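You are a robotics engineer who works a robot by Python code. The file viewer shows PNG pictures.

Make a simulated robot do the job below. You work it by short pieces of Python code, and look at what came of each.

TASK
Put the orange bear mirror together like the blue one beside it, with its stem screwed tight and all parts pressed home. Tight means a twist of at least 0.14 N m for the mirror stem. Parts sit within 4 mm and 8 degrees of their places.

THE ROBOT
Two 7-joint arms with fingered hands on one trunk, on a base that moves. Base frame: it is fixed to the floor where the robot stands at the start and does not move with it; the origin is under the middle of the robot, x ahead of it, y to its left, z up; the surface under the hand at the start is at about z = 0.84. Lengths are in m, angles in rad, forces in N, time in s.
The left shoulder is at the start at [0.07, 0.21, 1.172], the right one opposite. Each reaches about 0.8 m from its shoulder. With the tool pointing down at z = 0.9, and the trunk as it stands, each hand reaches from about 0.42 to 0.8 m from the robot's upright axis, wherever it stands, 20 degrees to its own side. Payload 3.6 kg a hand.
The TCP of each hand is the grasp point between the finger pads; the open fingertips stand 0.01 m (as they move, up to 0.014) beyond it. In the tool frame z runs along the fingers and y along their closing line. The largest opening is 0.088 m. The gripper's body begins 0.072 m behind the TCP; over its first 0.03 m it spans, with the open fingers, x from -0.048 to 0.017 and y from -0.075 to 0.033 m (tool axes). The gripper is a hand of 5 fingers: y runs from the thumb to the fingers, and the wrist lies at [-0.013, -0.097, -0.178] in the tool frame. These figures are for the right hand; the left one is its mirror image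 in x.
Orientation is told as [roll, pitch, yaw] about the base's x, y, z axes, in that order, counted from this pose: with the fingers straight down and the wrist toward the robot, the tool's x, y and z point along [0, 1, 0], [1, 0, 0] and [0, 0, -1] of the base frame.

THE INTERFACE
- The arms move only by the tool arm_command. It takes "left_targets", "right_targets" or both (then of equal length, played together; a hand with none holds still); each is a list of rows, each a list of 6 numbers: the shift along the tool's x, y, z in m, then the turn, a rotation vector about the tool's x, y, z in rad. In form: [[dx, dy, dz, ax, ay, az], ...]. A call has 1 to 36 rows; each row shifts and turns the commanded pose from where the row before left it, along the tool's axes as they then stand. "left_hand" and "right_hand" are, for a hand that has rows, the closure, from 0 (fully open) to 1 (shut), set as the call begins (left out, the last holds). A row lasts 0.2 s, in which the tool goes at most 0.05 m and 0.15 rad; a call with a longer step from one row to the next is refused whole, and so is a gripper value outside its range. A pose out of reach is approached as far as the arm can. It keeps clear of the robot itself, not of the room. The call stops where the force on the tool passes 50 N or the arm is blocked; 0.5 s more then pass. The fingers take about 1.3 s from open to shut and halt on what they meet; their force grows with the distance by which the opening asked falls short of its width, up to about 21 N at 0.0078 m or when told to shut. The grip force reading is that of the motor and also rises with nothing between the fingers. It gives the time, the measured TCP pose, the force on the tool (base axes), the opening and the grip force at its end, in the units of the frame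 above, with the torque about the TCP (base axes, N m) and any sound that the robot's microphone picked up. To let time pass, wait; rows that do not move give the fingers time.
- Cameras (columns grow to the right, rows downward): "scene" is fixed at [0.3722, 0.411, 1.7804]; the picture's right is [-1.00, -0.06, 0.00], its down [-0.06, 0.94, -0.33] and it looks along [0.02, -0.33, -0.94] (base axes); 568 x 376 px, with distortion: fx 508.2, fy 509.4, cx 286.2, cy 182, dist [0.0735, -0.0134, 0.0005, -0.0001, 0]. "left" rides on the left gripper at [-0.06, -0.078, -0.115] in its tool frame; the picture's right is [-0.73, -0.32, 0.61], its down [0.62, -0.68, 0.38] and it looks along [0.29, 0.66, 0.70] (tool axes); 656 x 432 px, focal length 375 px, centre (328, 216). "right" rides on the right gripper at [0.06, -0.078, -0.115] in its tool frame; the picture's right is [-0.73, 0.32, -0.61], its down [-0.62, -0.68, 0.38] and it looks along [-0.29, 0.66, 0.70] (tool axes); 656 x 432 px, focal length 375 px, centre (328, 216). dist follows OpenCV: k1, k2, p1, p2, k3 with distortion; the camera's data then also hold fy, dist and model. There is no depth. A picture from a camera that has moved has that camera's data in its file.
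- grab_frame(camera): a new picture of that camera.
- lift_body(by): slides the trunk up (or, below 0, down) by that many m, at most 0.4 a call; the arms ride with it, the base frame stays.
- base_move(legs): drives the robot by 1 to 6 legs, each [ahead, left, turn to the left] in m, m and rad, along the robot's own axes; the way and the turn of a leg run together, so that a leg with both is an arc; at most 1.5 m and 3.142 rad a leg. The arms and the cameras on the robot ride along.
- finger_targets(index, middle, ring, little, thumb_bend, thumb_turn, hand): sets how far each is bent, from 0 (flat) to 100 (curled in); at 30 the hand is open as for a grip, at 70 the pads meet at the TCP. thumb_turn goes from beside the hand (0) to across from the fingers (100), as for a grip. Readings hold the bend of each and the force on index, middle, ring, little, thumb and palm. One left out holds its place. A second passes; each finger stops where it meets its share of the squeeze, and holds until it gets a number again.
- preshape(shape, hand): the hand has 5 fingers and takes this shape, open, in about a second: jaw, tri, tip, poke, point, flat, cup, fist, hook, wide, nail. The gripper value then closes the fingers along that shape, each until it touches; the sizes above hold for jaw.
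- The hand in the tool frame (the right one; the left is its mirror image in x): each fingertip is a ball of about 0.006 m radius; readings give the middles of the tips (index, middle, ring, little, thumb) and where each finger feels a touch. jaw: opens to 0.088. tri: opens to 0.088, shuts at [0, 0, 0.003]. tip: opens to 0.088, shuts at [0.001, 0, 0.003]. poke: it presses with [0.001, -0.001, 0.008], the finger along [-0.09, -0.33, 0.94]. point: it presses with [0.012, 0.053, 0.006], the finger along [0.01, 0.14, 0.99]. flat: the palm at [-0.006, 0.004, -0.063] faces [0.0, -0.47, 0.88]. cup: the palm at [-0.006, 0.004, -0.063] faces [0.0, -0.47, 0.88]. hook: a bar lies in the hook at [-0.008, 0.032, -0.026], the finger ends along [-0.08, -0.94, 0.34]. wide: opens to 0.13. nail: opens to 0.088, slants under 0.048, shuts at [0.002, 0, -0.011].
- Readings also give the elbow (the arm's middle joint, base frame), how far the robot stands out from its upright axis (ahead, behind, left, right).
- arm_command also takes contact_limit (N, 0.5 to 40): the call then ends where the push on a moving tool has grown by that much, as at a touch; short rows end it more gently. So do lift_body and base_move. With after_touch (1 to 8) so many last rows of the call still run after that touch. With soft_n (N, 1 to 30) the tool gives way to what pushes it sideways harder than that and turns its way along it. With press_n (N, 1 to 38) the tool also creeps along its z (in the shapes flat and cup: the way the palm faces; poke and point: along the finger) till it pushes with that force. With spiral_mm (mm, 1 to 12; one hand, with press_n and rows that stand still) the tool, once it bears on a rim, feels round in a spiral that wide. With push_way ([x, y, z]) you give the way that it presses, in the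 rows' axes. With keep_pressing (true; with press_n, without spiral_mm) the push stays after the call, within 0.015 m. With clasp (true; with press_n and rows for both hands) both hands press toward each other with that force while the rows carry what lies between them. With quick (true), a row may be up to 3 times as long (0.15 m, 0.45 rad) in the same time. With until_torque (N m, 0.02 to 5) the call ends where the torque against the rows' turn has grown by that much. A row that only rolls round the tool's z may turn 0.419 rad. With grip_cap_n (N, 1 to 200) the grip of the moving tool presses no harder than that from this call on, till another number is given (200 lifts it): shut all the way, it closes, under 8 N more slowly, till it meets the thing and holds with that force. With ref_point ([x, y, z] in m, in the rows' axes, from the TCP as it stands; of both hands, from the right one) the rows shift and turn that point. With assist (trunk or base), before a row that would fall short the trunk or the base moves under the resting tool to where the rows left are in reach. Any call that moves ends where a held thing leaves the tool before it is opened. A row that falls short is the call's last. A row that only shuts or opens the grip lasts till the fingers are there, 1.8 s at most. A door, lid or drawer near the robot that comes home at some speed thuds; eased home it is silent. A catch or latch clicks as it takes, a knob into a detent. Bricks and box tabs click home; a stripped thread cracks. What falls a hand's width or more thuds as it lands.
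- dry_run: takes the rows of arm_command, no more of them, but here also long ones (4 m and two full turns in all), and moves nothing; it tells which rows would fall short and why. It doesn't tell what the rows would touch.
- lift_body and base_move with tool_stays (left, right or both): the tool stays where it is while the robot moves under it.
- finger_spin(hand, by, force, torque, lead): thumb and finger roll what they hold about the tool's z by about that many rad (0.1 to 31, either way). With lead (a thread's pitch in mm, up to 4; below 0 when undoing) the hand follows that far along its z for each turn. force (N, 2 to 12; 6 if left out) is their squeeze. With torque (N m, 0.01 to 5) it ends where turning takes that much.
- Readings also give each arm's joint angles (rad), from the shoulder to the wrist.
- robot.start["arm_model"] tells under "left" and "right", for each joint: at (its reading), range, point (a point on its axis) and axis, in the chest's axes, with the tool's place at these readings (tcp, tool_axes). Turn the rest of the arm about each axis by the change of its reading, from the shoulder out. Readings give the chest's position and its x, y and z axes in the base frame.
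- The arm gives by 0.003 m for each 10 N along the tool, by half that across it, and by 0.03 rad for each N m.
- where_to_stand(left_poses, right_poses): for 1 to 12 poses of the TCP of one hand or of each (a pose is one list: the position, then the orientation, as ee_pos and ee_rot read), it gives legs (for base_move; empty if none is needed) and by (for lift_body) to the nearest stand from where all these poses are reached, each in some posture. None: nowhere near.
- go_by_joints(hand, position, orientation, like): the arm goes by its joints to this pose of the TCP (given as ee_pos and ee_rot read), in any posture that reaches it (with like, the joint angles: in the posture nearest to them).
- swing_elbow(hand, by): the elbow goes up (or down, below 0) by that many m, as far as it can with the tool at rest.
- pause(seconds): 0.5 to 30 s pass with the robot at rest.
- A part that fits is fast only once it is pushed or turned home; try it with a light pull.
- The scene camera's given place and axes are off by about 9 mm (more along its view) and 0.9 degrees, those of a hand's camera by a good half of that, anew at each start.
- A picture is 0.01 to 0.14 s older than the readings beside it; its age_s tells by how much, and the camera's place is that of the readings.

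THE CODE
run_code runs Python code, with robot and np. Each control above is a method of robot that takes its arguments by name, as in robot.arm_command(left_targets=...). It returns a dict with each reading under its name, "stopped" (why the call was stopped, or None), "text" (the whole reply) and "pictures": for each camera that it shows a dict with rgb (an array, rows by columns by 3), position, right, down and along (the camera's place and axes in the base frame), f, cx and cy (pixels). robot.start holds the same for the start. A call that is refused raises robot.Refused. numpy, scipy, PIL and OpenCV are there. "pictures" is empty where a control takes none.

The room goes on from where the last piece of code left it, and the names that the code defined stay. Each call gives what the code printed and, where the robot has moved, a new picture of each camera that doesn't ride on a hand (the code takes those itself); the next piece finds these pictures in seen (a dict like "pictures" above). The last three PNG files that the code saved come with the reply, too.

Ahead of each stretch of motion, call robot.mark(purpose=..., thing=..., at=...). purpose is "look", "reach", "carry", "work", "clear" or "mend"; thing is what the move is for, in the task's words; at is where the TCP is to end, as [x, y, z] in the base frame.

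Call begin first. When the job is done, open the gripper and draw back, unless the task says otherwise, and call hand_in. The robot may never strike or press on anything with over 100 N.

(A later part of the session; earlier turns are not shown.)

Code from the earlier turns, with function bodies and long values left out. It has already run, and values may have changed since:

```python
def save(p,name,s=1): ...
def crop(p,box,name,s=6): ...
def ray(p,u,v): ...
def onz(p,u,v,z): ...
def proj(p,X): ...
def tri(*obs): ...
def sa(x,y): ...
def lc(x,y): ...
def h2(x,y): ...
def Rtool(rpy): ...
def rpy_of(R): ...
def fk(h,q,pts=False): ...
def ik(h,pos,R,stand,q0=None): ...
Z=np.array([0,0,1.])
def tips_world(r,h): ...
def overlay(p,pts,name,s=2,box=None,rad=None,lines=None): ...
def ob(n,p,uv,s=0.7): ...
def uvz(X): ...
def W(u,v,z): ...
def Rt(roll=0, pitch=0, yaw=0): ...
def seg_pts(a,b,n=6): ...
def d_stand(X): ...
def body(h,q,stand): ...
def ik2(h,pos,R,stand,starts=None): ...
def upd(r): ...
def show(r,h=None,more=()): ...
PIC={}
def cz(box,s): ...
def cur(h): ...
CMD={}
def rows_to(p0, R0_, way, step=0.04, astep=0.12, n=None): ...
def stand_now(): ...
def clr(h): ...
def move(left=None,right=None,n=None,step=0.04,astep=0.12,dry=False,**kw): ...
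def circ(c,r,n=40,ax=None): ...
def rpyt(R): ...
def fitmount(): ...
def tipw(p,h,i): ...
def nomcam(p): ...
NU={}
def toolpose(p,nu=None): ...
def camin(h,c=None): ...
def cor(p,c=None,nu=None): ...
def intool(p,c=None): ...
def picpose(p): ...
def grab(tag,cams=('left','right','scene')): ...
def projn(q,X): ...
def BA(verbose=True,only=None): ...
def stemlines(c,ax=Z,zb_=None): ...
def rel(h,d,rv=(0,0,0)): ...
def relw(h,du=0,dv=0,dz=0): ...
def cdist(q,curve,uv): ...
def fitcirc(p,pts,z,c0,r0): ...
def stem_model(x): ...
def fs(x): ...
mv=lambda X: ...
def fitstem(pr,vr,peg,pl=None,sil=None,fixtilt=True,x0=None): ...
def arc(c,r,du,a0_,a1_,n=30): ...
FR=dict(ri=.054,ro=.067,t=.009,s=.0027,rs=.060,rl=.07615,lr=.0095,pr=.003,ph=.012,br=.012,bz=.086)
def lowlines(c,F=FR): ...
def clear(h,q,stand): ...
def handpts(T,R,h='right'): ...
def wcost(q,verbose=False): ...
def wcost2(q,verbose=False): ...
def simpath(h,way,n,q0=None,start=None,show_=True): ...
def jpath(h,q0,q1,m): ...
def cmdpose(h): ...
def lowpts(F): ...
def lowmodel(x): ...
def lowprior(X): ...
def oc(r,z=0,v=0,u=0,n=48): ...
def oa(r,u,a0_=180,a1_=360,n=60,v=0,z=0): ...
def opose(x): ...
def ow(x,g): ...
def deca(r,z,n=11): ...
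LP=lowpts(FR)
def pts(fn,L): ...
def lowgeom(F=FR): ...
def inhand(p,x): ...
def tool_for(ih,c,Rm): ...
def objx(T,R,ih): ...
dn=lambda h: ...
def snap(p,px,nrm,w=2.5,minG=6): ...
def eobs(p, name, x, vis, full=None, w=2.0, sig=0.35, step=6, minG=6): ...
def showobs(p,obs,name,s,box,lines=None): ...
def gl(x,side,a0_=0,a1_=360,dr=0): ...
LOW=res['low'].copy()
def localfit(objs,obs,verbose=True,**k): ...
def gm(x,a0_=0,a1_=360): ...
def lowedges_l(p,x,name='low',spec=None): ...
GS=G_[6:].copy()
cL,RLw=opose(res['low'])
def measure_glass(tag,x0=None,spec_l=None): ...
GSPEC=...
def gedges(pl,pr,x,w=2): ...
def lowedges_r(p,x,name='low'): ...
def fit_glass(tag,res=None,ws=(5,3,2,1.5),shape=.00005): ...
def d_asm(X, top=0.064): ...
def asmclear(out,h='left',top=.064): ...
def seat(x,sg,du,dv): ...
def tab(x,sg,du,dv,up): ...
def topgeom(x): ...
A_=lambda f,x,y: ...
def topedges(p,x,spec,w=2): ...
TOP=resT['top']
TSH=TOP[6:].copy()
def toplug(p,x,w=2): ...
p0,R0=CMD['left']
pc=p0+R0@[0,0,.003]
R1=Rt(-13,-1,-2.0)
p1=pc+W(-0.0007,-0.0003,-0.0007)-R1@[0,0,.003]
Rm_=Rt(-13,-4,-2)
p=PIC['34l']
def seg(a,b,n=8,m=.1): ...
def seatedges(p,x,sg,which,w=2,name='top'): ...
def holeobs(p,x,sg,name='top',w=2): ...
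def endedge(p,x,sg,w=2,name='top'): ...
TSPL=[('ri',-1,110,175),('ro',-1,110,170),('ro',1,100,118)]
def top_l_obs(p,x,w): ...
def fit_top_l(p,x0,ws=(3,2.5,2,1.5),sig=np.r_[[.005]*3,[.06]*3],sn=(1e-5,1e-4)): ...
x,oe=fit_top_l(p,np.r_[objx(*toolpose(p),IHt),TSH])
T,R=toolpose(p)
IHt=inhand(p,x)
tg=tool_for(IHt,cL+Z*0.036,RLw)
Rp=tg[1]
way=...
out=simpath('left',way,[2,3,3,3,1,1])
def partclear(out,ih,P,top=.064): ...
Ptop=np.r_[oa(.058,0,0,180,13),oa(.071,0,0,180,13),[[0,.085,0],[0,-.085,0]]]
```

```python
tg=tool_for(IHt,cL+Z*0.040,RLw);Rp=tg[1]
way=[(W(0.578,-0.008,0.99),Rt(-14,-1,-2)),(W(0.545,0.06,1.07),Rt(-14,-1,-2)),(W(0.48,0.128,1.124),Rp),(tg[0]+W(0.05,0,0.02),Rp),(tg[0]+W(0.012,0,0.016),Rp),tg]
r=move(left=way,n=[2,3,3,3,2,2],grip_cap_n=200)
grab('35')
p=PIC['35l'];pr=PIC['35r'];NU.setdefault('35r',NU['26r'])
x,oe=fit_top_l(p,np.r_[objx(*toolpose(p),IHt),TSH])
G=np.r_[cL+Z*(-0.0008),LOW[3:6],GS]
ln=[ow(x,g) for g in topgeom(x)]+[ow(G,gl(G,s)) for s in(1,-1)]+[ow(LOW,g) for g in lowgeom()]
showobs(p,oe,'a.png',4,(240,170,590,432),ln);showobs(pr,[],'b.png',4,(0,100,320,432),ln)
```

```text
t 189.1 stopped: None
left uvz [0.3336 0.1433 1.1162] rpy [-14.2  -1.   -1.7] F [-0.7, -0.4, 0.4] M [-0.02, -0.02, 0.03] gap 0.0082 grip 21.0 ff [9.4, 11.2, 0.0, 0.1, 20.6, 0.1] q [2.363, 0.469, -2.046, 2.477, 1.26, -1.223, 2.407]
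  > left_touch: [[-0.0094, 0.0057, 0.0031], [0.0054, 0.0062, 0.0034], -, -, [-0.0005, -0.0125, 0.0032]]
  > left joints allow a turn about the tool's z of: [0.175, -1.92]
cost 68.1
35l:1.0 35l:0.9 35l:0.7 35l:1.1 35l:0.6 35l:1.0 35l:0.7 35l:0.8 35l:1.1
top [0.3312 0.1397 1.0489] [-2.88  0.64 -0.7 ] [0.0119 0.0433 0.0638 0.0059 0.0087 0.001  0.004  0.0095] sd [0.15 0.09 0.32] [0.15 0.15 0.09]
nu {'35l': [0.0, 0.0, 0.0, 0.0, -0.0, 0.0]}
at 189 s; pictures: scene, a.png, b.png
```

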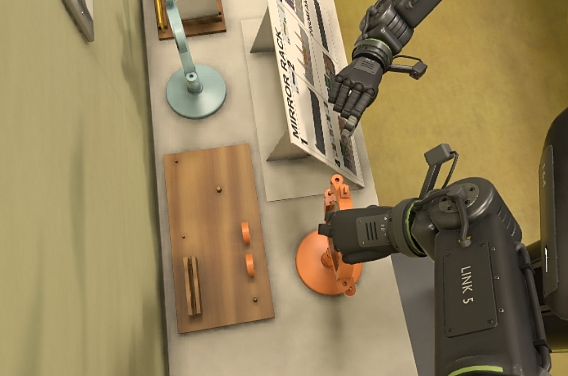

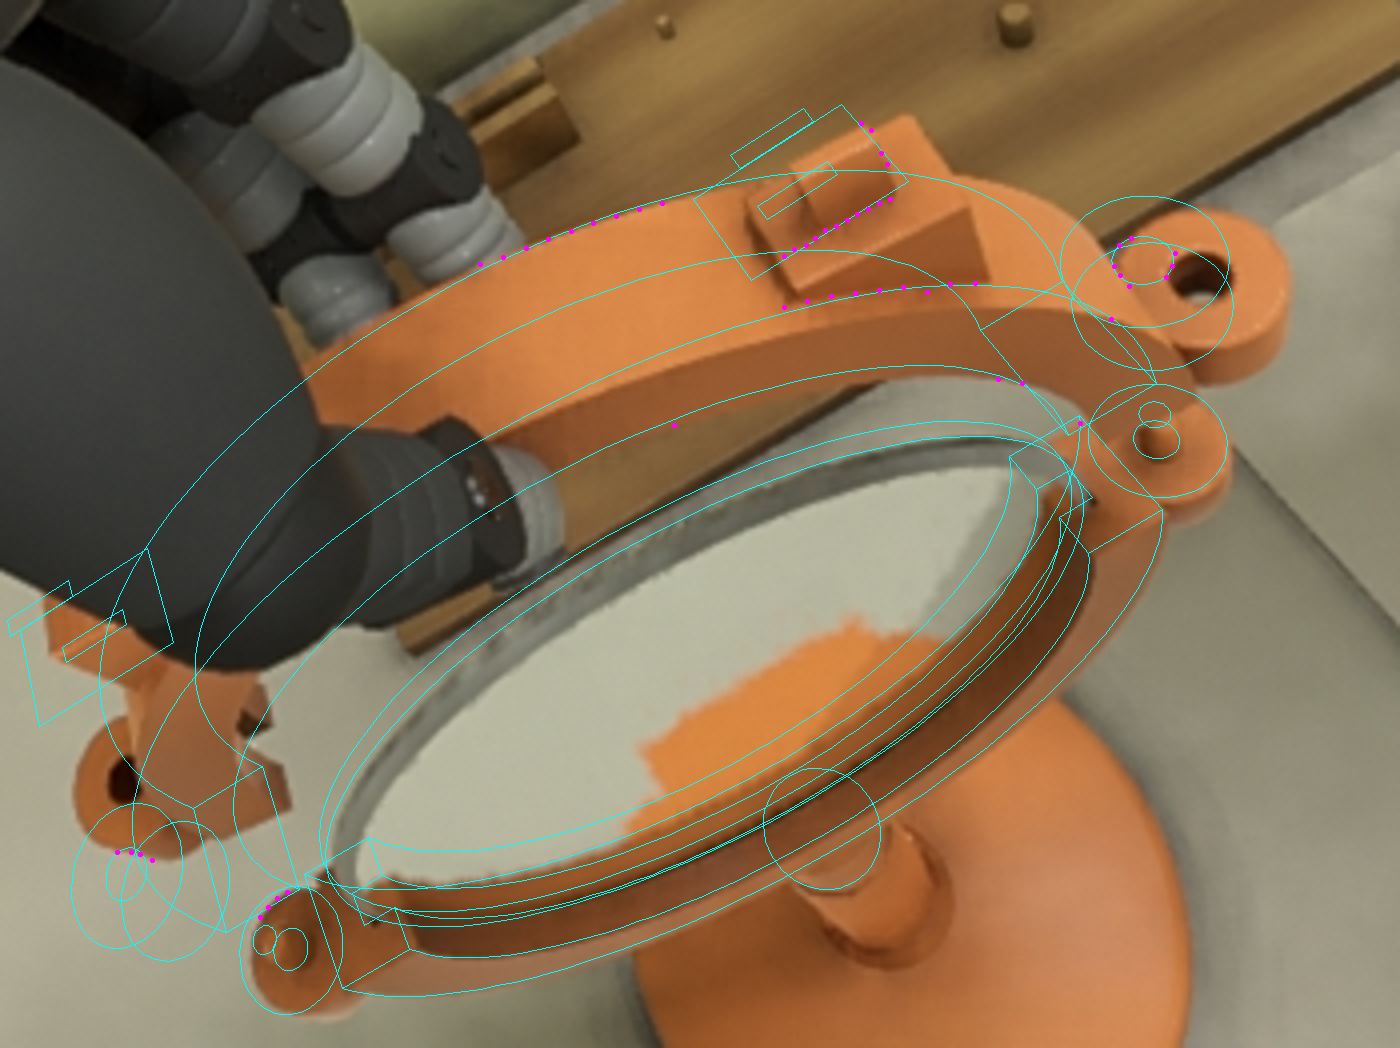

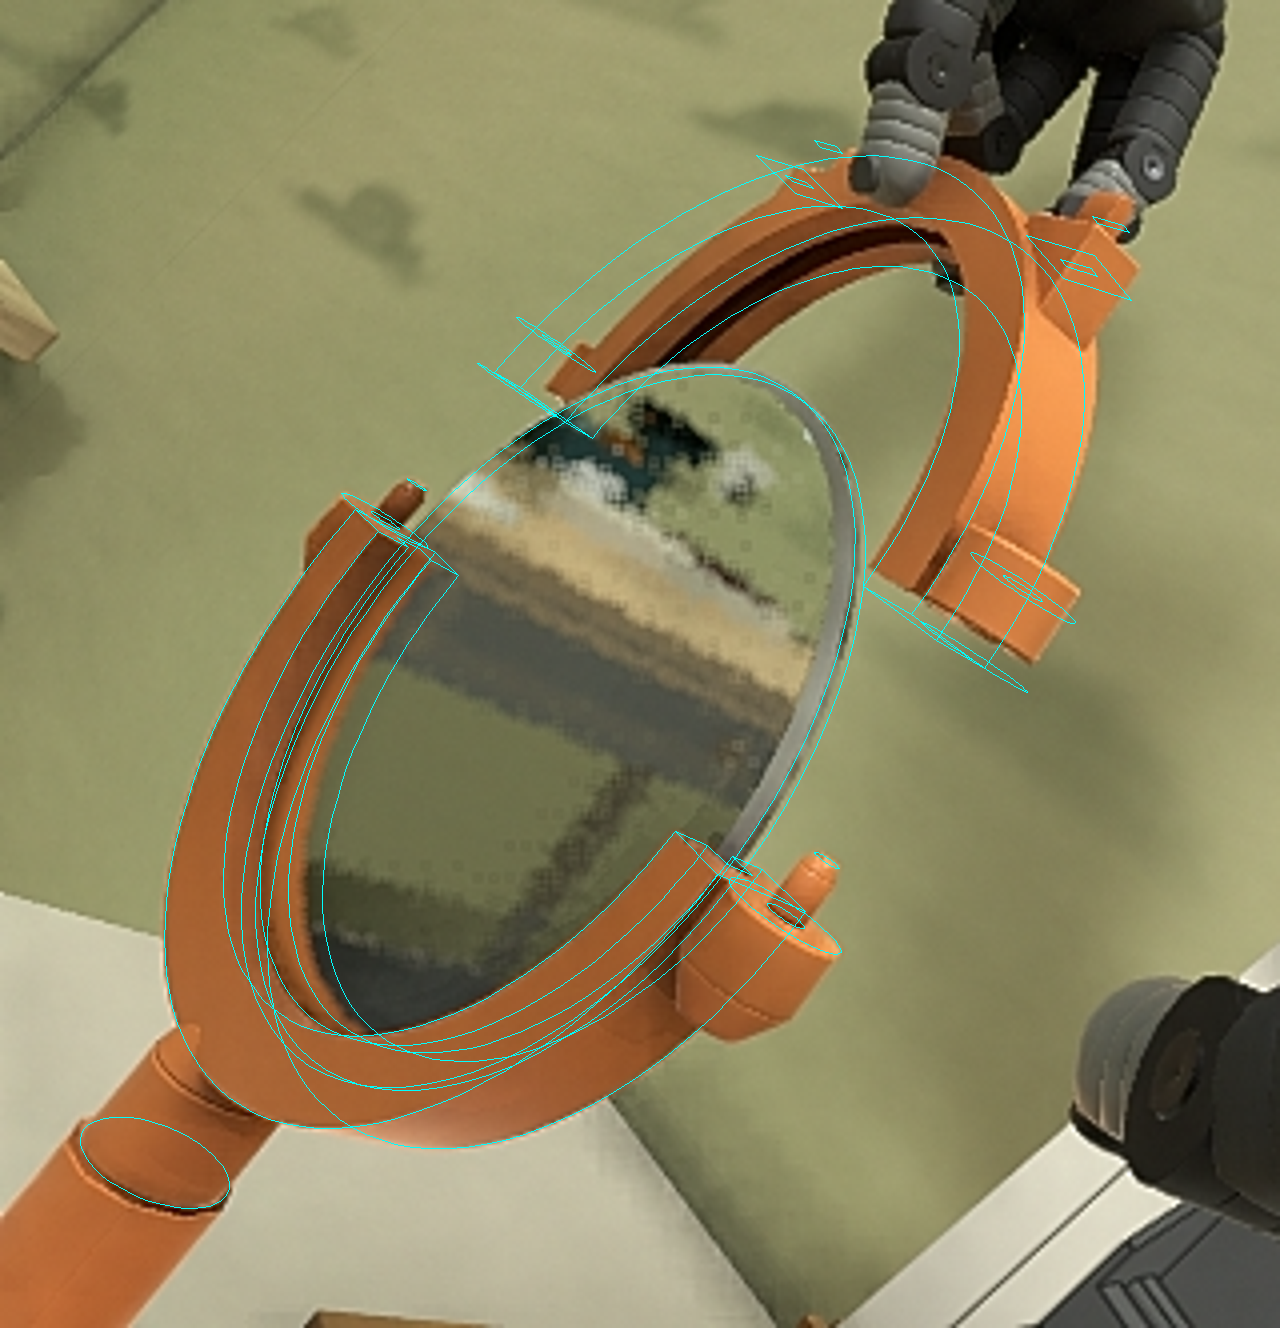

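```python
pl,pr=PIC['35l'],PIC['35r'];fl=cz((240,170),4);fr=cz((0,100),4)
ob=[(pl,'top',lambda x:np.array([0,-FR['rl'],x[6]]),A_(fl,1203,280),.6),(pl,'top',lambda x:np.array([0,FR['rl'],x[6]]),A_(fl,128,780),1),(pl,'top',LP['fLin'],A_(fl,292,807),.7),
 (pr,'top',LP['fRin'],A_(fr,868,567),.7),(pr,'top',LP['fRon'],A_(fr,913,594),.7),(pr,'top',LP['fLon'],A_(fr,548,388),.7)]
for (a,b),px in {(-1,1):(793,288),(-1,-1):(970,205),(1,-1):(908,114)}.items():
    ob.append((pl,'top',(lambda a,b:lambda x:seat(x,-1,a,b))(a,b),A_(fl,*px),.6))
def low_l_obs(pl,xl,w):
    o=sum([eobs(pl,'low',xl,oa(r_,u,a0_,a1_),oa(r_,u),w=w) for r_,u,a0_,a1_ in [(FR['ro'],-FR['t'],185,240),(FR['ro'],-FR['t'],300,350)]],[])
    o+=sum([eobs(pl,'low',xl,oc(FR['lr'],0,sg*FR['rl'])[a:b],oc(FR['lr'],0,sg*FR['rl']),w=w,step=3) for sg,a,b in((-1,28,40),(1,8,22))],[])
    return o
NU['35l']=np.zeros(6)
xl=LOW.copy()
rr,C,ix=localfit({'top':(np.r_[x[:6],TSH],np.r_[[.01]*3,[.2]*3,[1e-5]*8]),'low':(LOW,np.r_[[.0002]*3,[.001]*3])},ob+lowedges_r(pr,LOW)+low_l_obs(pl,LOW,3),sn=(.001,.002),nu0={'35r':NU['26r']})
x=rr['top']
ln=[ow(x,g) for g in topgeom(x)]+[ow(LOW,g) for g in lowgeom()]
showobs(pl,ob,'a.png',4,(240,170,590,432),ln);showobs(pr,ob,'b.png',4,(0,100,320,432),ln)
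print(GSPEC)
```

```text
cost 43.3
35l:0.5 35l:0.3 35l:0.6 35r:0.2 35r:0.8 35r:1.7 35l:0.6 35l:0.2 35l:0.2 35r:0.2 35r:1.1 35r:0.2 35r:0.1 35l:0.2 35l:0.2 35l:1.4 35l:0.1
top [0.3343 0.1367 1.0523] [-2.64 -2.27 -6.92] [0.0119 0.0433 0.0638 0.0059 0.0087 0.001  0.004  0.0095] sd [0.32 0.3  0.41] [0.2  0.33 0.19]
low [0.3301 0.1399 1.0102] [-0.03 -0.07  0.51] [] sd [0.19 0.19 0.2 ] [0.06 0.06 0.05]
nu {'35l': [-0.1, 0.5, 2.4, 0.1, -0.0, 0.1], '35r': [0.7, -1.1, -2.2, -0.2, -0.2, -0.2]}
{'l': [('b', 95, 170), ('f', 197, 215), ('m', 108, 160), ('f', 328, 352)], 'r': [('b', 105, 205), ('m', 110, 205), ('b', 235, 255), ('m', 235, 255), ('f', -45, -15)]}
at 189 s; pictures: a.png, b.png
```

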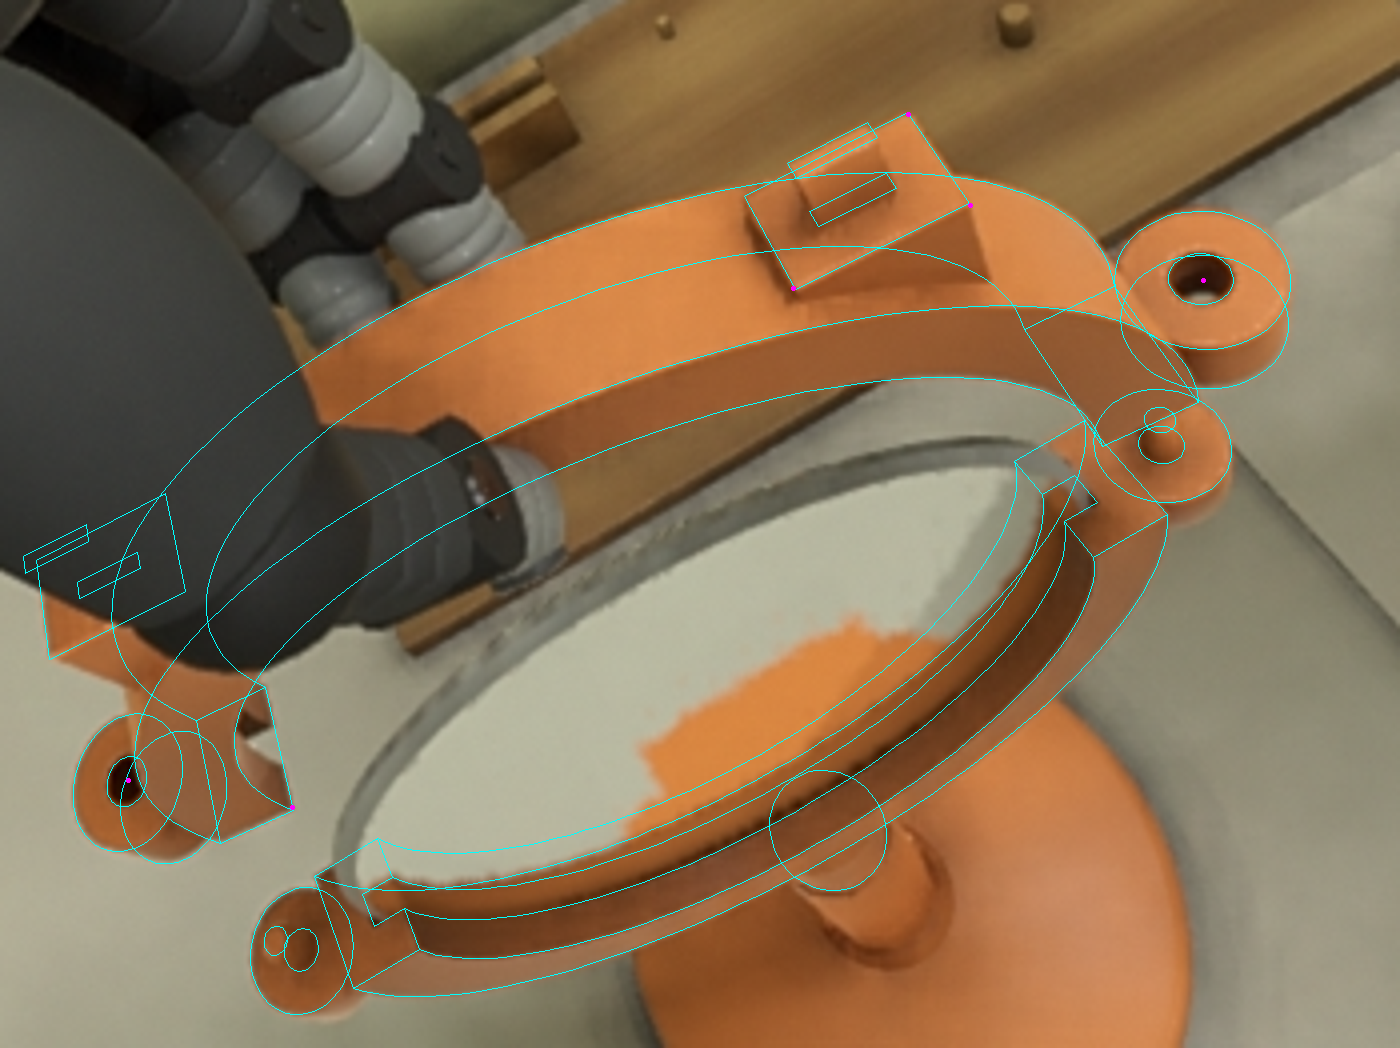

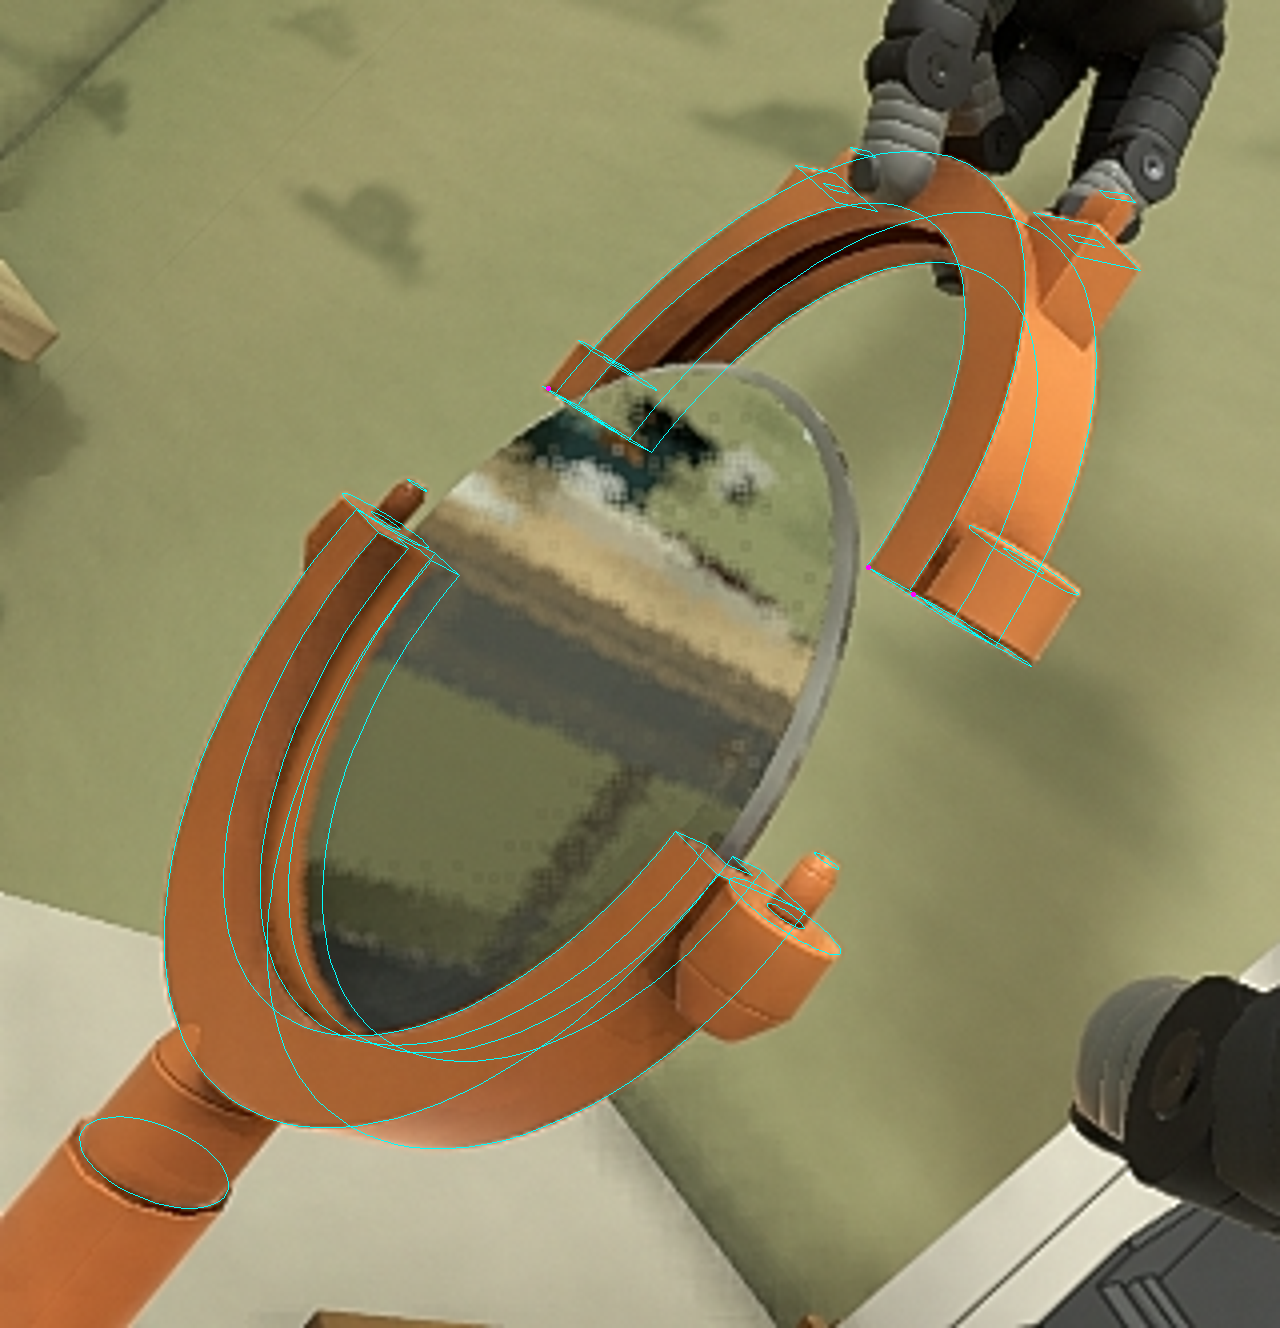

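```python
TSPL=[('ri',-1,105,160),('ro',-1,105,160),('ro',1,100,118)]
TSPR=[('ro',-1,15,45),('ri',-1,25,100),('ri',-1,130,177),('ro',1,143,165),('ri',1,70,85)]
GSP2={'l':[('b',100,160),('m',60,160),('b',20,60)],'r':[('b',115,170),('m',120,170),('f',15,45)]}
def gedges2(pl,pr,x,w,spec=GSP2):
    o=[]
    for p,sp in((pl,spec['l']),(pr,spec['r'])):
        for k,a0_,a1_ in sp:
            fn={'b':lambda x,a=0,b=360:gl(x,1,a,b),'f':lambda x,a=0,b=360:gl(x,-1,a,b),'m':gm}[k]
            o+=eobs(p,'g',x,fn(x,a0_,a1_),fn,w=w,sig=.5,step=4)
    return o
def fit_top(tag,x,G=None,ws=(3,2,1.5),gspec=GSP2):
    pl,pr=PIC[tag+'l'],PIC[tag+'r'];NU.setdefault(pr['tag'],NU['26r']);NU.setdefault(pl['tag'],np.zeros(6))
    res={'top':x.copy(),'low':LOW.copy()}
    if G is not None: res['g']=G.copy()
    for it,w in enumerate(ws):
        x=res['top']
        oe=topedges(pl,x,TSPL,w)+holeobs(pl,x,-1,w=w)+seatedges(pl,x,-1,[((1,-1),(-1,-1)),((-1,-1),(-1,1))],w)+endedge(pl,x,1,w)
        oe+=eobs(pl,'top',x,oc(FR['lr'],x[6],FR['rl'])[8:17],oc(FR['lr'],x[6],FR['rl']),w=w,step=3)+eobs(pl,'top',x,oc(FR['lr'],x[6],-FR['rl'])[36:49],oc(FR['lr'],x[6],-FR['rl']),w=w,step=3)
        oe+=topedges(pr,x,TSPR,w)+endedge(pr,x,-1,w)
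        oe+=lowedges_r(pr,res['low'])+low_l_obs(pl,res['low'],w)
        objs={'top':(np.r_[x[:6],TSH],np.r_[[.01]*3,[.1]*3,[1e-5]*8]),'low':(LOW,np.r_[[.0002]*3,[.001]*3])}
        if G is not None:
            oe+=gedges2(pl,pr,res['g'],w,gspec);objs['g']=(np.r_[cL-Z*.0008,LOW[3:6],GS],np.r_[.001,.0005,.0005,1e-4,.04,.02,[.00005]*4])
        res,C,ix=localfit(objs,oe,sn=(.0015,.002),verbose=it==len(ws)-1,nu0={pr['tag']:NU['26r']})
    x=res['top'];ln=[ow(x,g) for g in topgeom(x)]+[ow(res['low'],g) for g in lowgeom()]
    if G is not None: ln+=[ow(res['g'],gl(res['g'],s)) for s in(1,-1)]
    showobs(pl,oe,'a.png',4,(240,170,590,432),ln);showobs(pr,oe,'b.png',4,(0,100,320,432),ln)
    c,Rm=opose(res['low'])
    for sg in(1,-1): print('hole',sg,((Rm.T@(ow(x,[0,sg*FR['rl'],0])-c)-[0,sg*FR['rl'],0])*1000).round(2))
    if G is not None:
        print('glass top u',(Rm.T@(ow(res['g'],[0,0,.0629])-c)*1000).round(2),'at 24',[(Rm.T@(ow(res['g'],[0,s*.058,.024])-c)*1000).round(2) for s in(1,-1)])
    return res
G0=np.r_[cL-Z*.0008+W(-.0006,0,0),LOW[3],-.02,LOW[5],GS]
res=fit_top('35',x,G0)
```

```text
cost 45.8
35l:0.4 35l:0.3 35l:0.4 35l:0.5 35l:0.2 35l:0.1 35l:0.1 35l:0.1 35l:0.1 35r:0.0 35r:0.1 35r:0.1 35r:0.2 35r:0.2 35r:0.1 35r:0.2 35r:1.1 35r:0.2 35r:0.2 35l:0.2 35l:0.2 35l:0.3 35l:0.2 35l:0.2 35l:0.3 35l:0.4 35r:0.9 35r:0.5 35r:0.6
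top [0.3345 0.1365 1.0526] [-2.61 -2.55 -6.9 ] [0.0119 0.0433 0.0638 0.0059 0.0087 0.001  0.004  0.0095] sd [0.24 0.23 0.28] [0.1  0.12 0.08]
low [0.3301 0.1399 1.0103] [-0.02 -0.08  0.5 ] [] sd [0.19 0.19 0.19] [0.06 0.06 0.05]
g [0.3296 0.1398 1.0093] [-0.02 -1.36  0.3 ] [0.0629 0.0025 0.0024 0.0007] sd [0.33 0.3  0.33] [0.01 0.36 0.18]
nu {'35l': [-0.1, 0.5, 2.6, 0.1, -0.0, 0.0], '35r': [0.7, -1.3, -1.9, -0.2, -0.2, -0.2]}
hole 1 [14.37 -4.13 39.01]
hole -1 [-5.41 -2.7  45.51]
glass top u [-1.89 -0.07 61.92] at 24 [array([-0.82, 57.92, 23.02]), array([ -1.22, -58.07,  23.04])]
at 189 s; pictures: a.png, b.png
```

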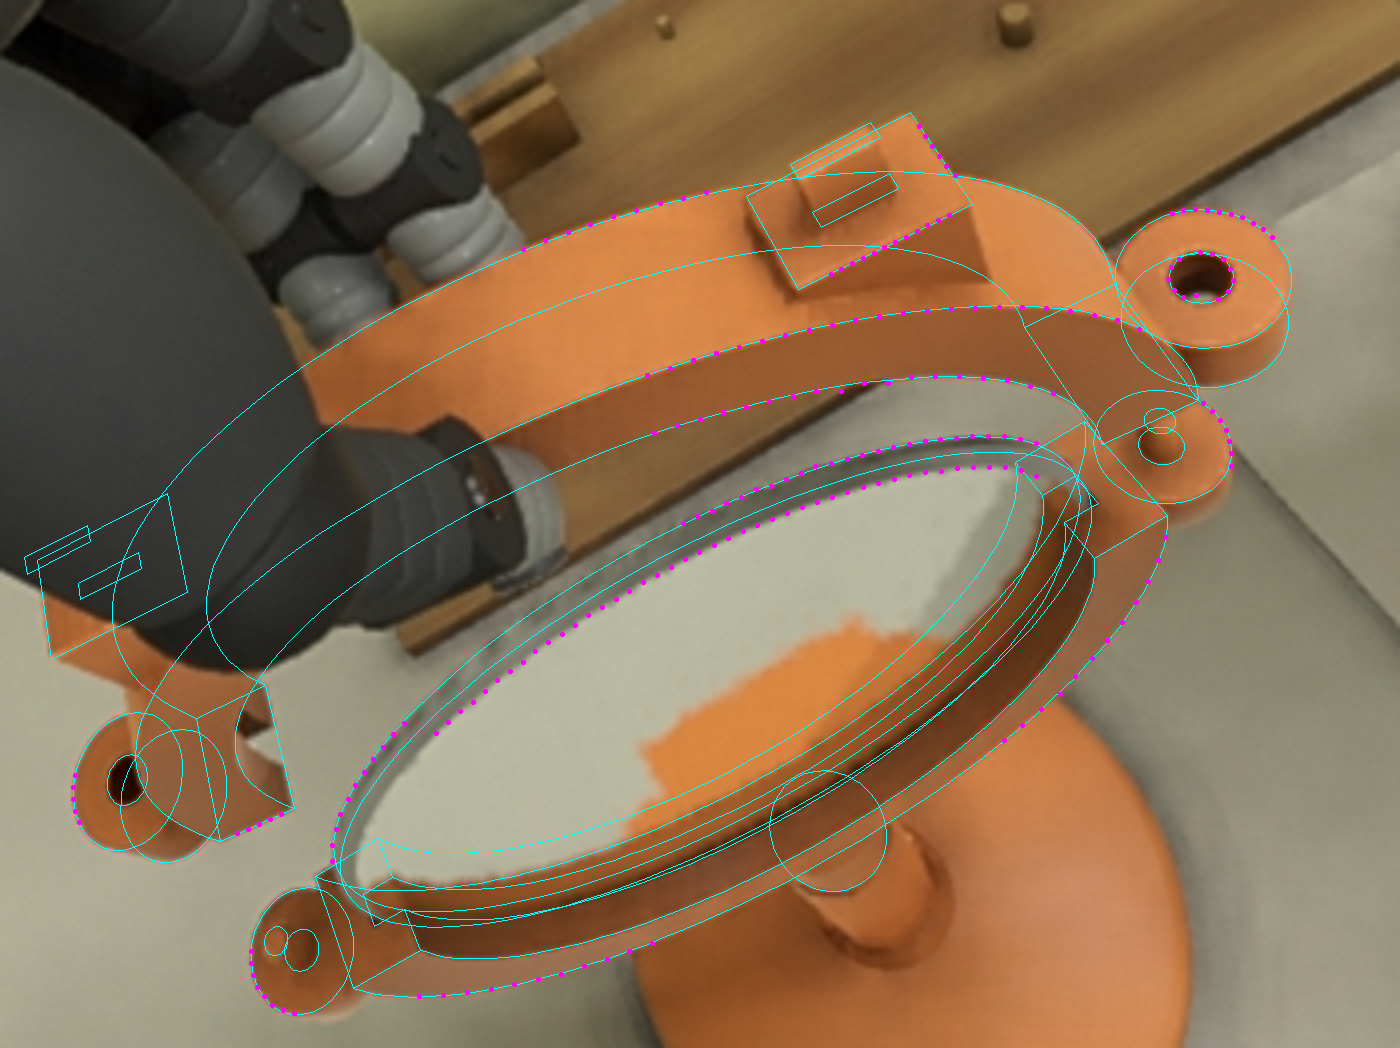

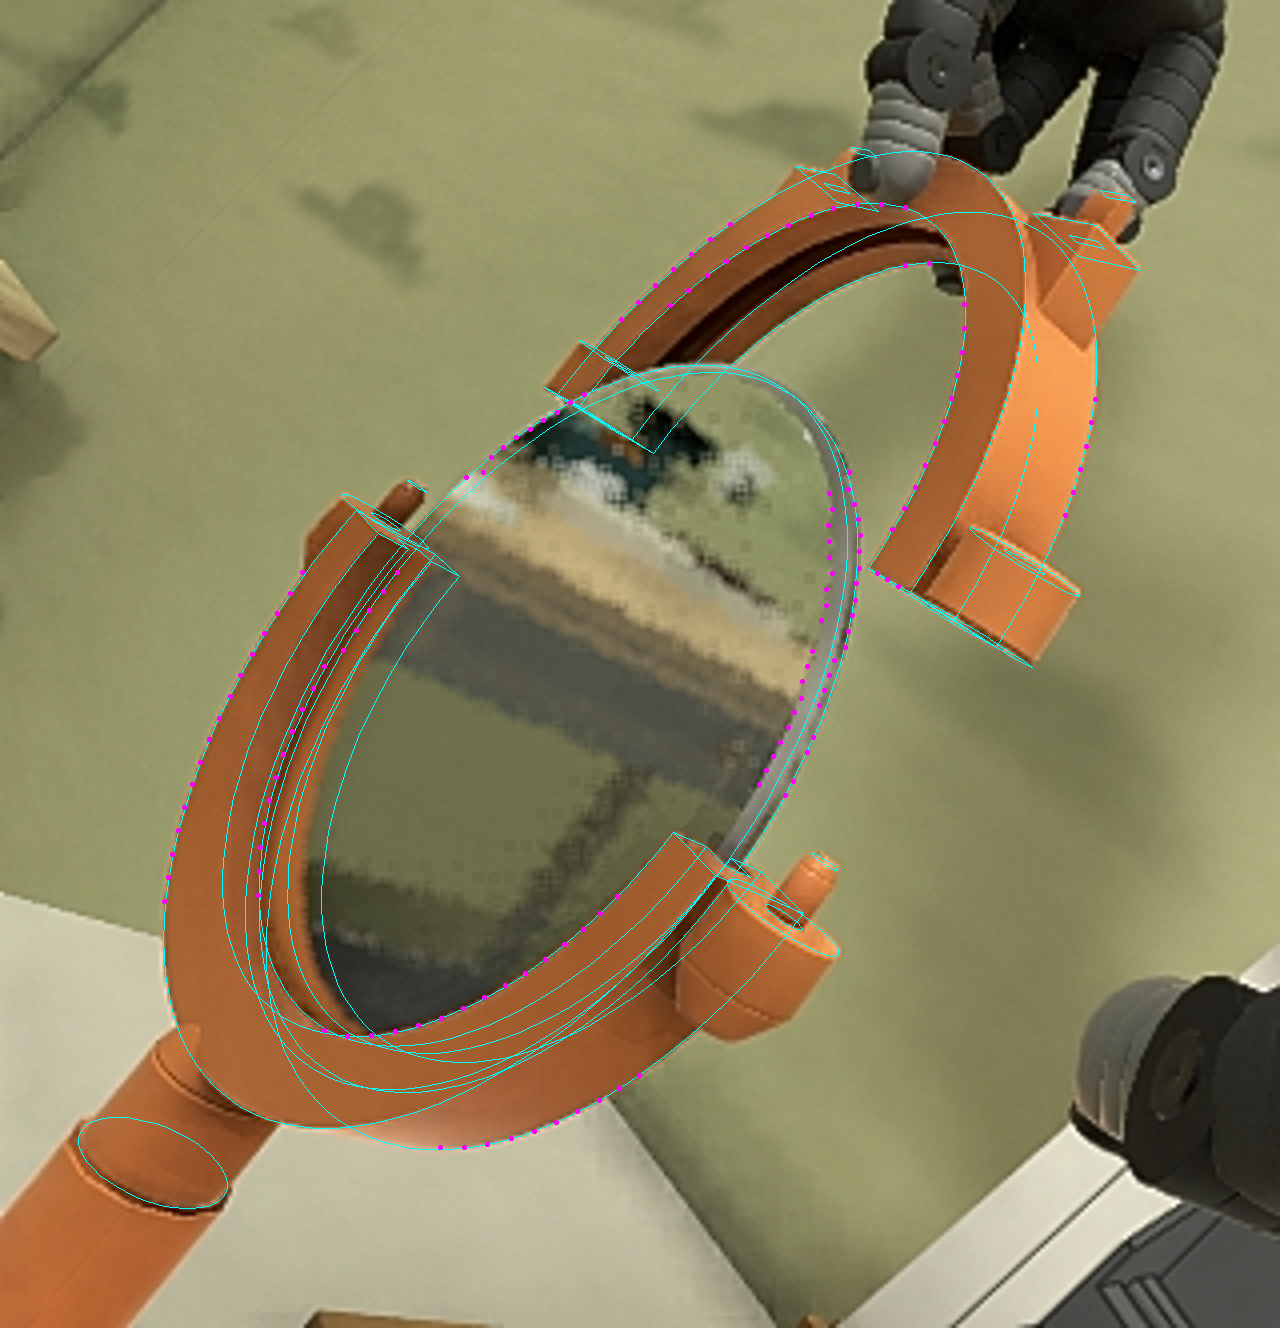

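```python
GL=res['g'].copy()
IHt=inhand(PIC['35l'],res['top']);CMD['left']=toolpose(PIC['35l'])
tg=tool_for(IHt,cL+Z*0.029+W(-0.0008,0,0),RLw);print(uvz(tg[0]),rpyt(tg[1]))
r=move(left=[tg],n=[3])
grab('36',('left','right'))
res=fit_top('36',np.r_[objx(*toolpose(PIC['36l']),IHt),TSH],None,ws=(4,3,2,1.5))
```

```text
[0.3315 0.1434 1.1048] [-11.56   1.44   5.8 ]
t 190.4 stopped: None
left uvz [0.3308 0.1438 1.1031] rpy [-11.5   1.3   5.7] F [0.1, 0.4, -1.1] M [0.0, 0.03, 0.03] gap 0.009 grip 21.5 ff [11.6, 9.8, 0.0, 0.0, 21.4, 0.0] q [2.402, 0.349, -2.091, 2.429, 1.372, -1.216, 2.515]
  > left_touch: [[-0.0077, 0.0077, 0.0028], [0.0032, 0.007, 0.003], -, -, [-0.0037, -0.0115, 0.003]]
  > left joints allow a turn about the tool's z of: [0.349, -1.745]
cost 107.6
36l:0.4 36l:0.7 36l:1.0 36l:1.3 36l:1.0 36l:0.8 36l:1.1 36r:0.7 36r:0.5 36r:0.2 36r:0.9 36r:0.4 36r:1.1 36r:0.4 36r:0.3 36l:0.1 36l:0.2 36l:0.2
top [0.3266 0.1373 1.0368] [-1.85  1.    1.21] [0.0119 0.0433 0.0638 0.0059 0.0087 0.001  0.004  0.0095] sd [0.32 0.28 0.47] [0.17 0.23 0.15]
low [0.3301 0.1399 1.0103] [-0.02 -0.09  0.52] [] sd [0.2 0.2 0.2] [0.06 0.06 0.05]
nu {'36l': [0.9, 0.1, 0.6, -0.2, 0.1, -0.0], '36r': [-0.4, -3.2, -1.7, 0.0, -0.4, -0.2]}
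hole 1 [-4.44 -2.65 24.06]
hole -1 [-2.57 -2.56 28.91]
at 190 s; pictures: scene, a.png, b.png
```

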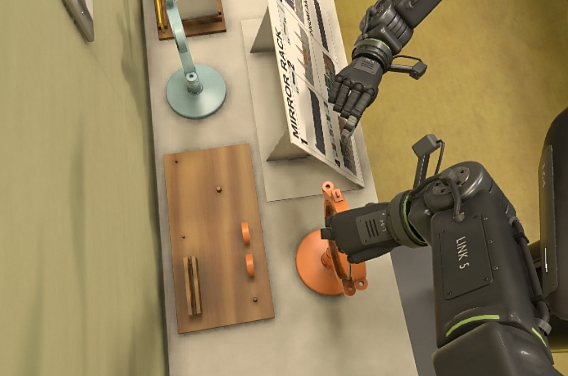

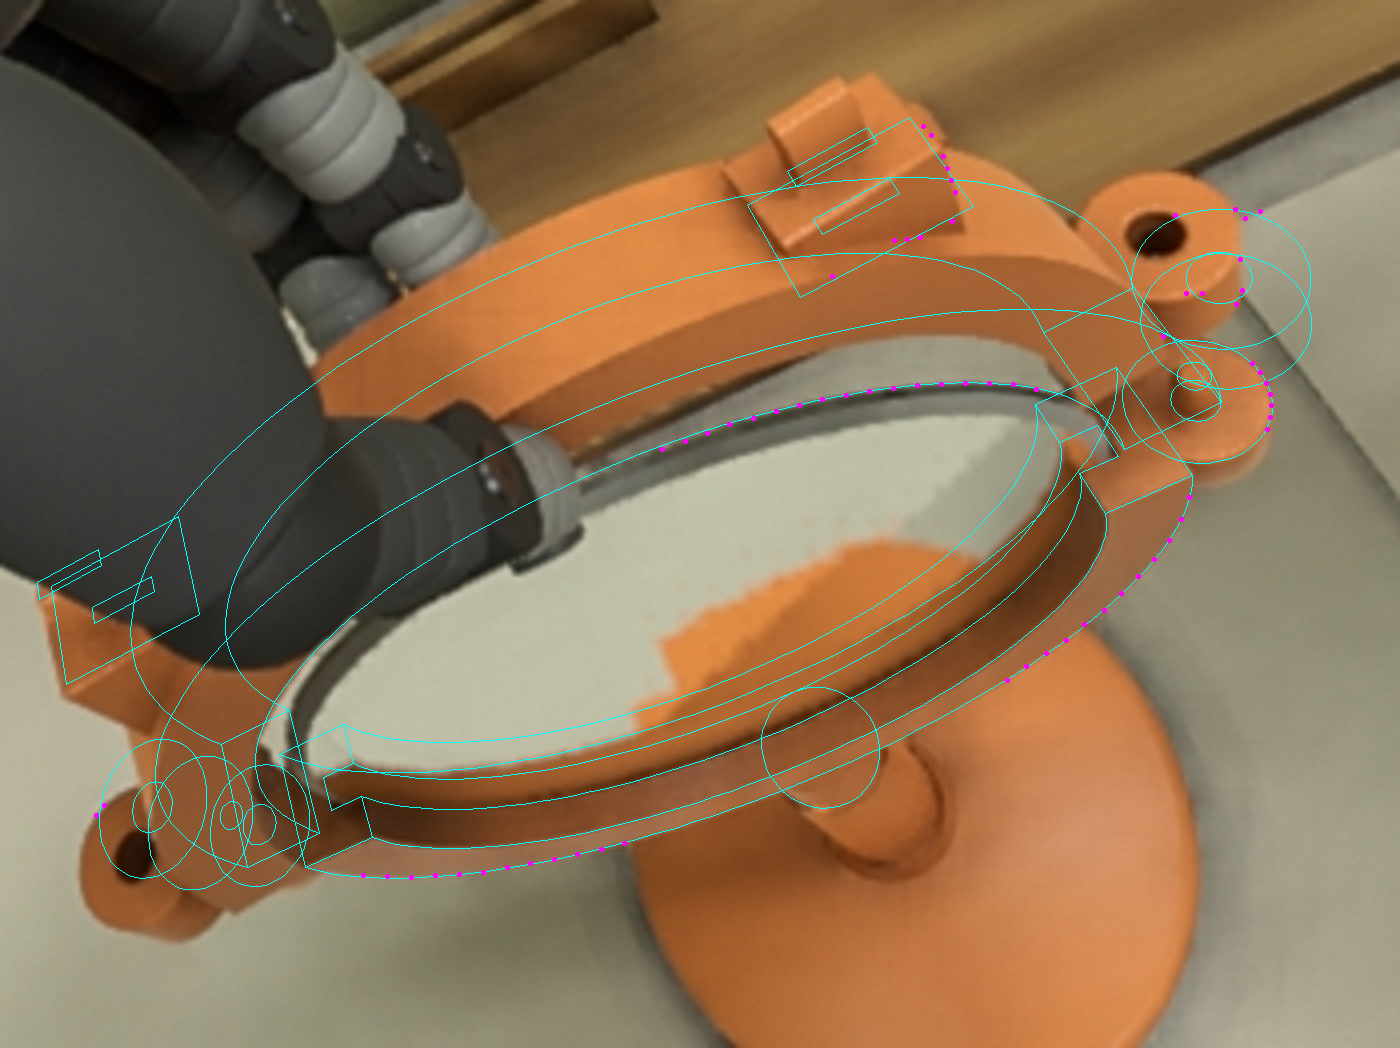

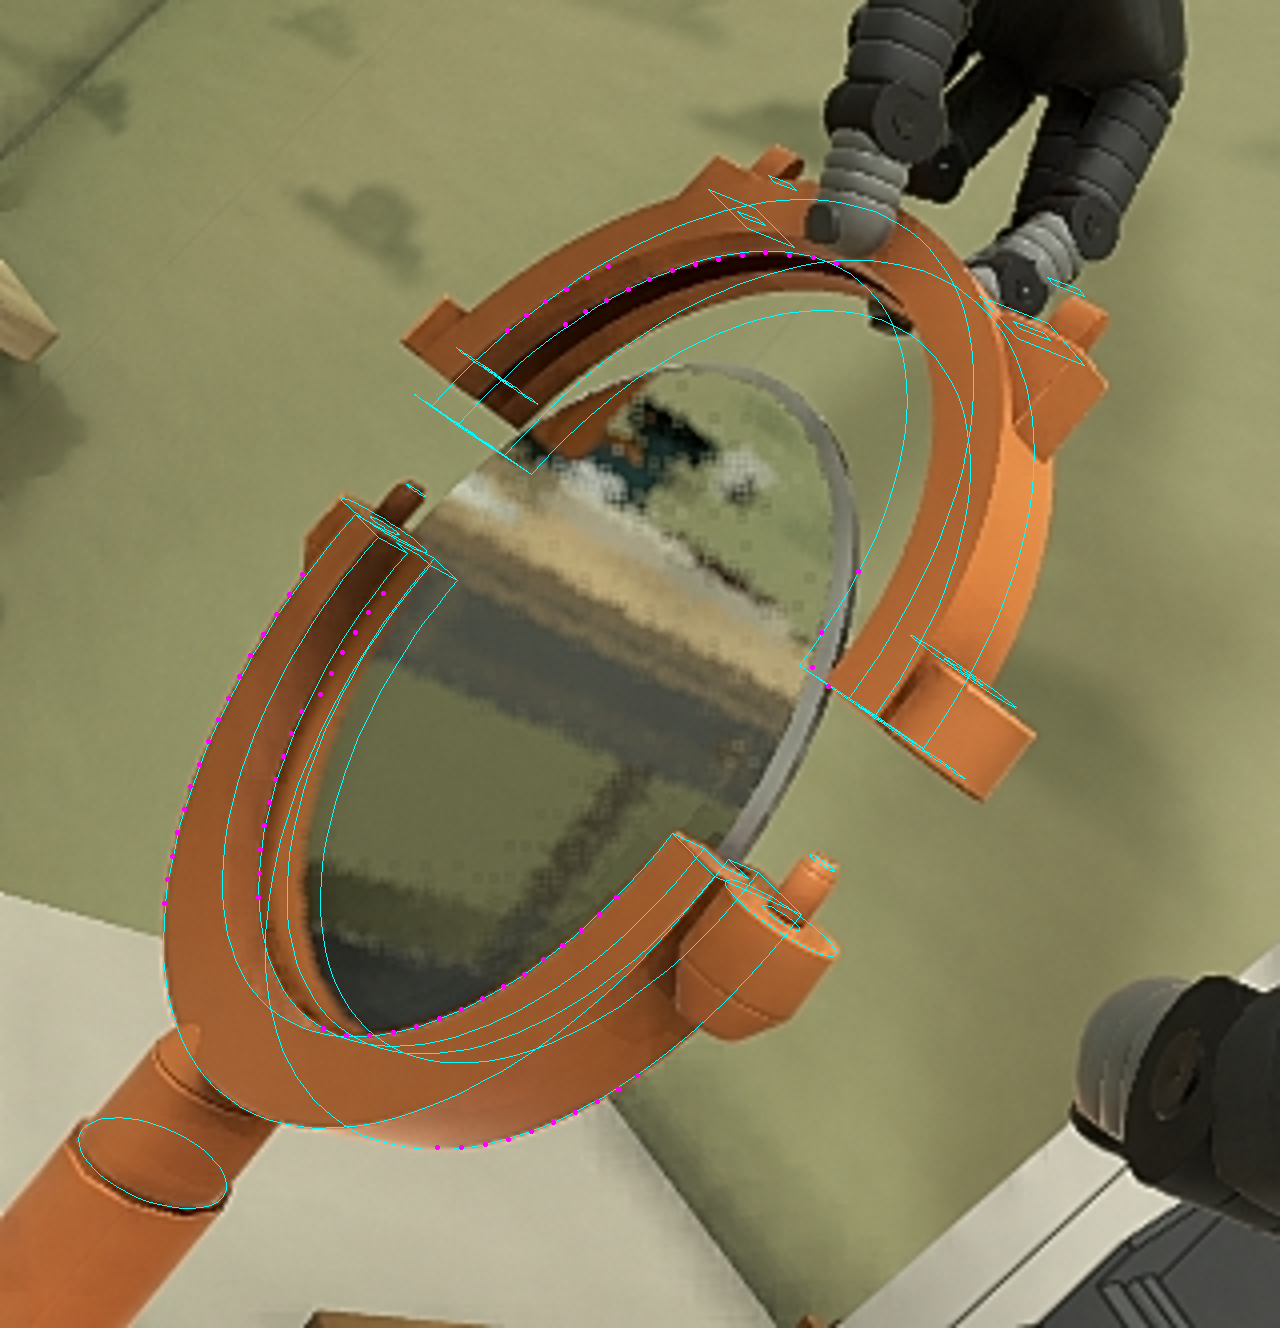

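```python
def init_top(tag,L,Rr,x):
    pl,pr=PIC[tag+'l'],PIC[tag+'r'];NU[pr['tag']]=NU['35r'].copy();NU.setdefault(pl['tag'],np.zeros(6))
    G={'hR':lambda x:np.array([0,-FR['rl'],x[6]]),'hL':lambda x:np.array([0,FR['rl'],x[6]]),'snl':lambda x:seat(x,-1,-1,1),'snr':lambda x:seat(x,-1,-1,-1),'sfr':lambda x:seat(x,-1,1,-1),'sLnl':lambda x:seat(x,1,-1,1)}
    G.update(LP)
    ob=[(pl,'top',G[k],A_(fl,*v),.7) for k,v in L.items()]+[(pr,'top',G[k],A_(fr,*v),.7) for k,v in Rr.items()]
    rr,C,ix=localfit({'top':(np.r_[x[:6],TSH],np.r_[[.01]*3,[.2]*3,[1e-5]*8]),'low':(LOW,np.r_[[.0002]*3,[.001]*3])},ob+lowedges_r(pr,LOW)+low_l_obs(pl,LOW,3),sn=(.001,.002),nu0={pr['tag']:NU['26r']},verbose=False)
    return rr['top']
x=init_top('36',{'hR':(1157,234),'hL':(134,856),'snl':(785,247),'sfr':(875,72),'fLon':(235,912),'sLnl':(65,695)},{'fRin':(832,680),'fRon':(877,713),'sfr':(1107,385)},res['top'])
TSPR=[('ro',-1,18,42),('ri',-1,25,85),('ri',-1,130,170),('ro',1,143,165),('ri',1,55,85)]
res=fit_top('36',x,None,ws=(2,1.5,1.5))
for t in['33l','34l','35l','36l']:
    s=PIC[t]['st'];print(t,s['left_bend'],s['left_fingertips'],s['left_finger forces'],PIC[t].get('age_s'))
grab('36b',('left',))
print(np.abs(PIC['36bl']['rgb'].astype(int)-PIC['36l']['rgb']).mean())
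crop(PIC['36bl'],(240,170,590,432),'c.png',4)
```

```text
cost 41.9
36l:0.8 36l:0.2 36l:0.5 36l:0.2 36l:0.1 36l:0.1 36l:0.3 36l:0.1 36l:0.2 36r:0.0 36r:0.2 36r:0.1 36r:0.1 36r:0.1 36r:0.1 36r:0.3 36r:1.3 36r:0.2 36r:0.1 36l:0.2 36l:0.1 36l:0.2
top [0.3271 0.1393 1.0385] [0.88 1.94 7.39] [0.0119 0.0433 0.0638 0.0059 0.0087 0.001  0.004  0.0095] sd [0.23 0.24 0.37] [0.12 0.12 0.09]
low [0.3301 0.1399 1.0103] [-0.02 -0.09  0.51] [] sd [0.2 0.2 0.2] [0.06 0.06 0.05]
nu {'36l': [0.5, -0.1, 1.1, -0.0, 0.0, 0.0], '36r': [0.7, -1.2, -2.2, -0.1, -0.2, -0.1]}
hole 1 [-12.06  -1.14  29.54]
hole -1 [ 6.17e+00 -2.00e-02  2.68e+01]
33l [65.0, 66.0, 96.0, 97.0, 63.0, 100.0] [[-0.0065, 0.0109, 0.0026], [0.0074, 0.0116, 0.0027], [0.0213, -0.0055, -0.0481], [0.0312, -0.0064, -0.0524], [-0.0003, -0.0153, 0.0027]] [5.5, 4.3, 0.0, 0.1, 9.9, 0.1] 0.039
34l [65.0, 66.0, 100.0, 100.0, 63.0, 100.0] [[-0.0065, 0.0109, 0.0026], [0.0067, 0.0113, 0.0032], [0.0212, -0.0051, -0.054], [0.0301, -0.0061, -0.059], [0.0004, -0.0138, 0.0017]] [6.8, 6.2, 0.0, 0.1, 13.2, 0.0] 0.03
35l [67.0, 66.0, 100.0, 100.0, 63.0, 100.0] [[-0.0103, 0.0084, 0.004], [0.0056, 0.0099, 0.0035], [0.022, -0.0037, -0.0551], [0.0311, -0.0048, -0.0599], [0.0001, -0.0155, 0.003]] [9.4, 11.2, 0.0, 0.1, 20.6, 0.1] 0.04
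36l [66.0, 66.0, 100.0, 100.0, 62.0, 100.0] [[-0.0078, 0.0104, 0.0028], [0.0056, 0.0099, 0.0035], [0.022, -0.0037, -0.0551], [0.0311, -0.0048, -0.0599], [-0.0032, -0.0137, 0.0023]] [11.6, 9.8, 0.0, 0.0, 21.4, 0.0] 0.028
5.613449450466727
at 190 s; pictures: a.png, b.png, c.png
```

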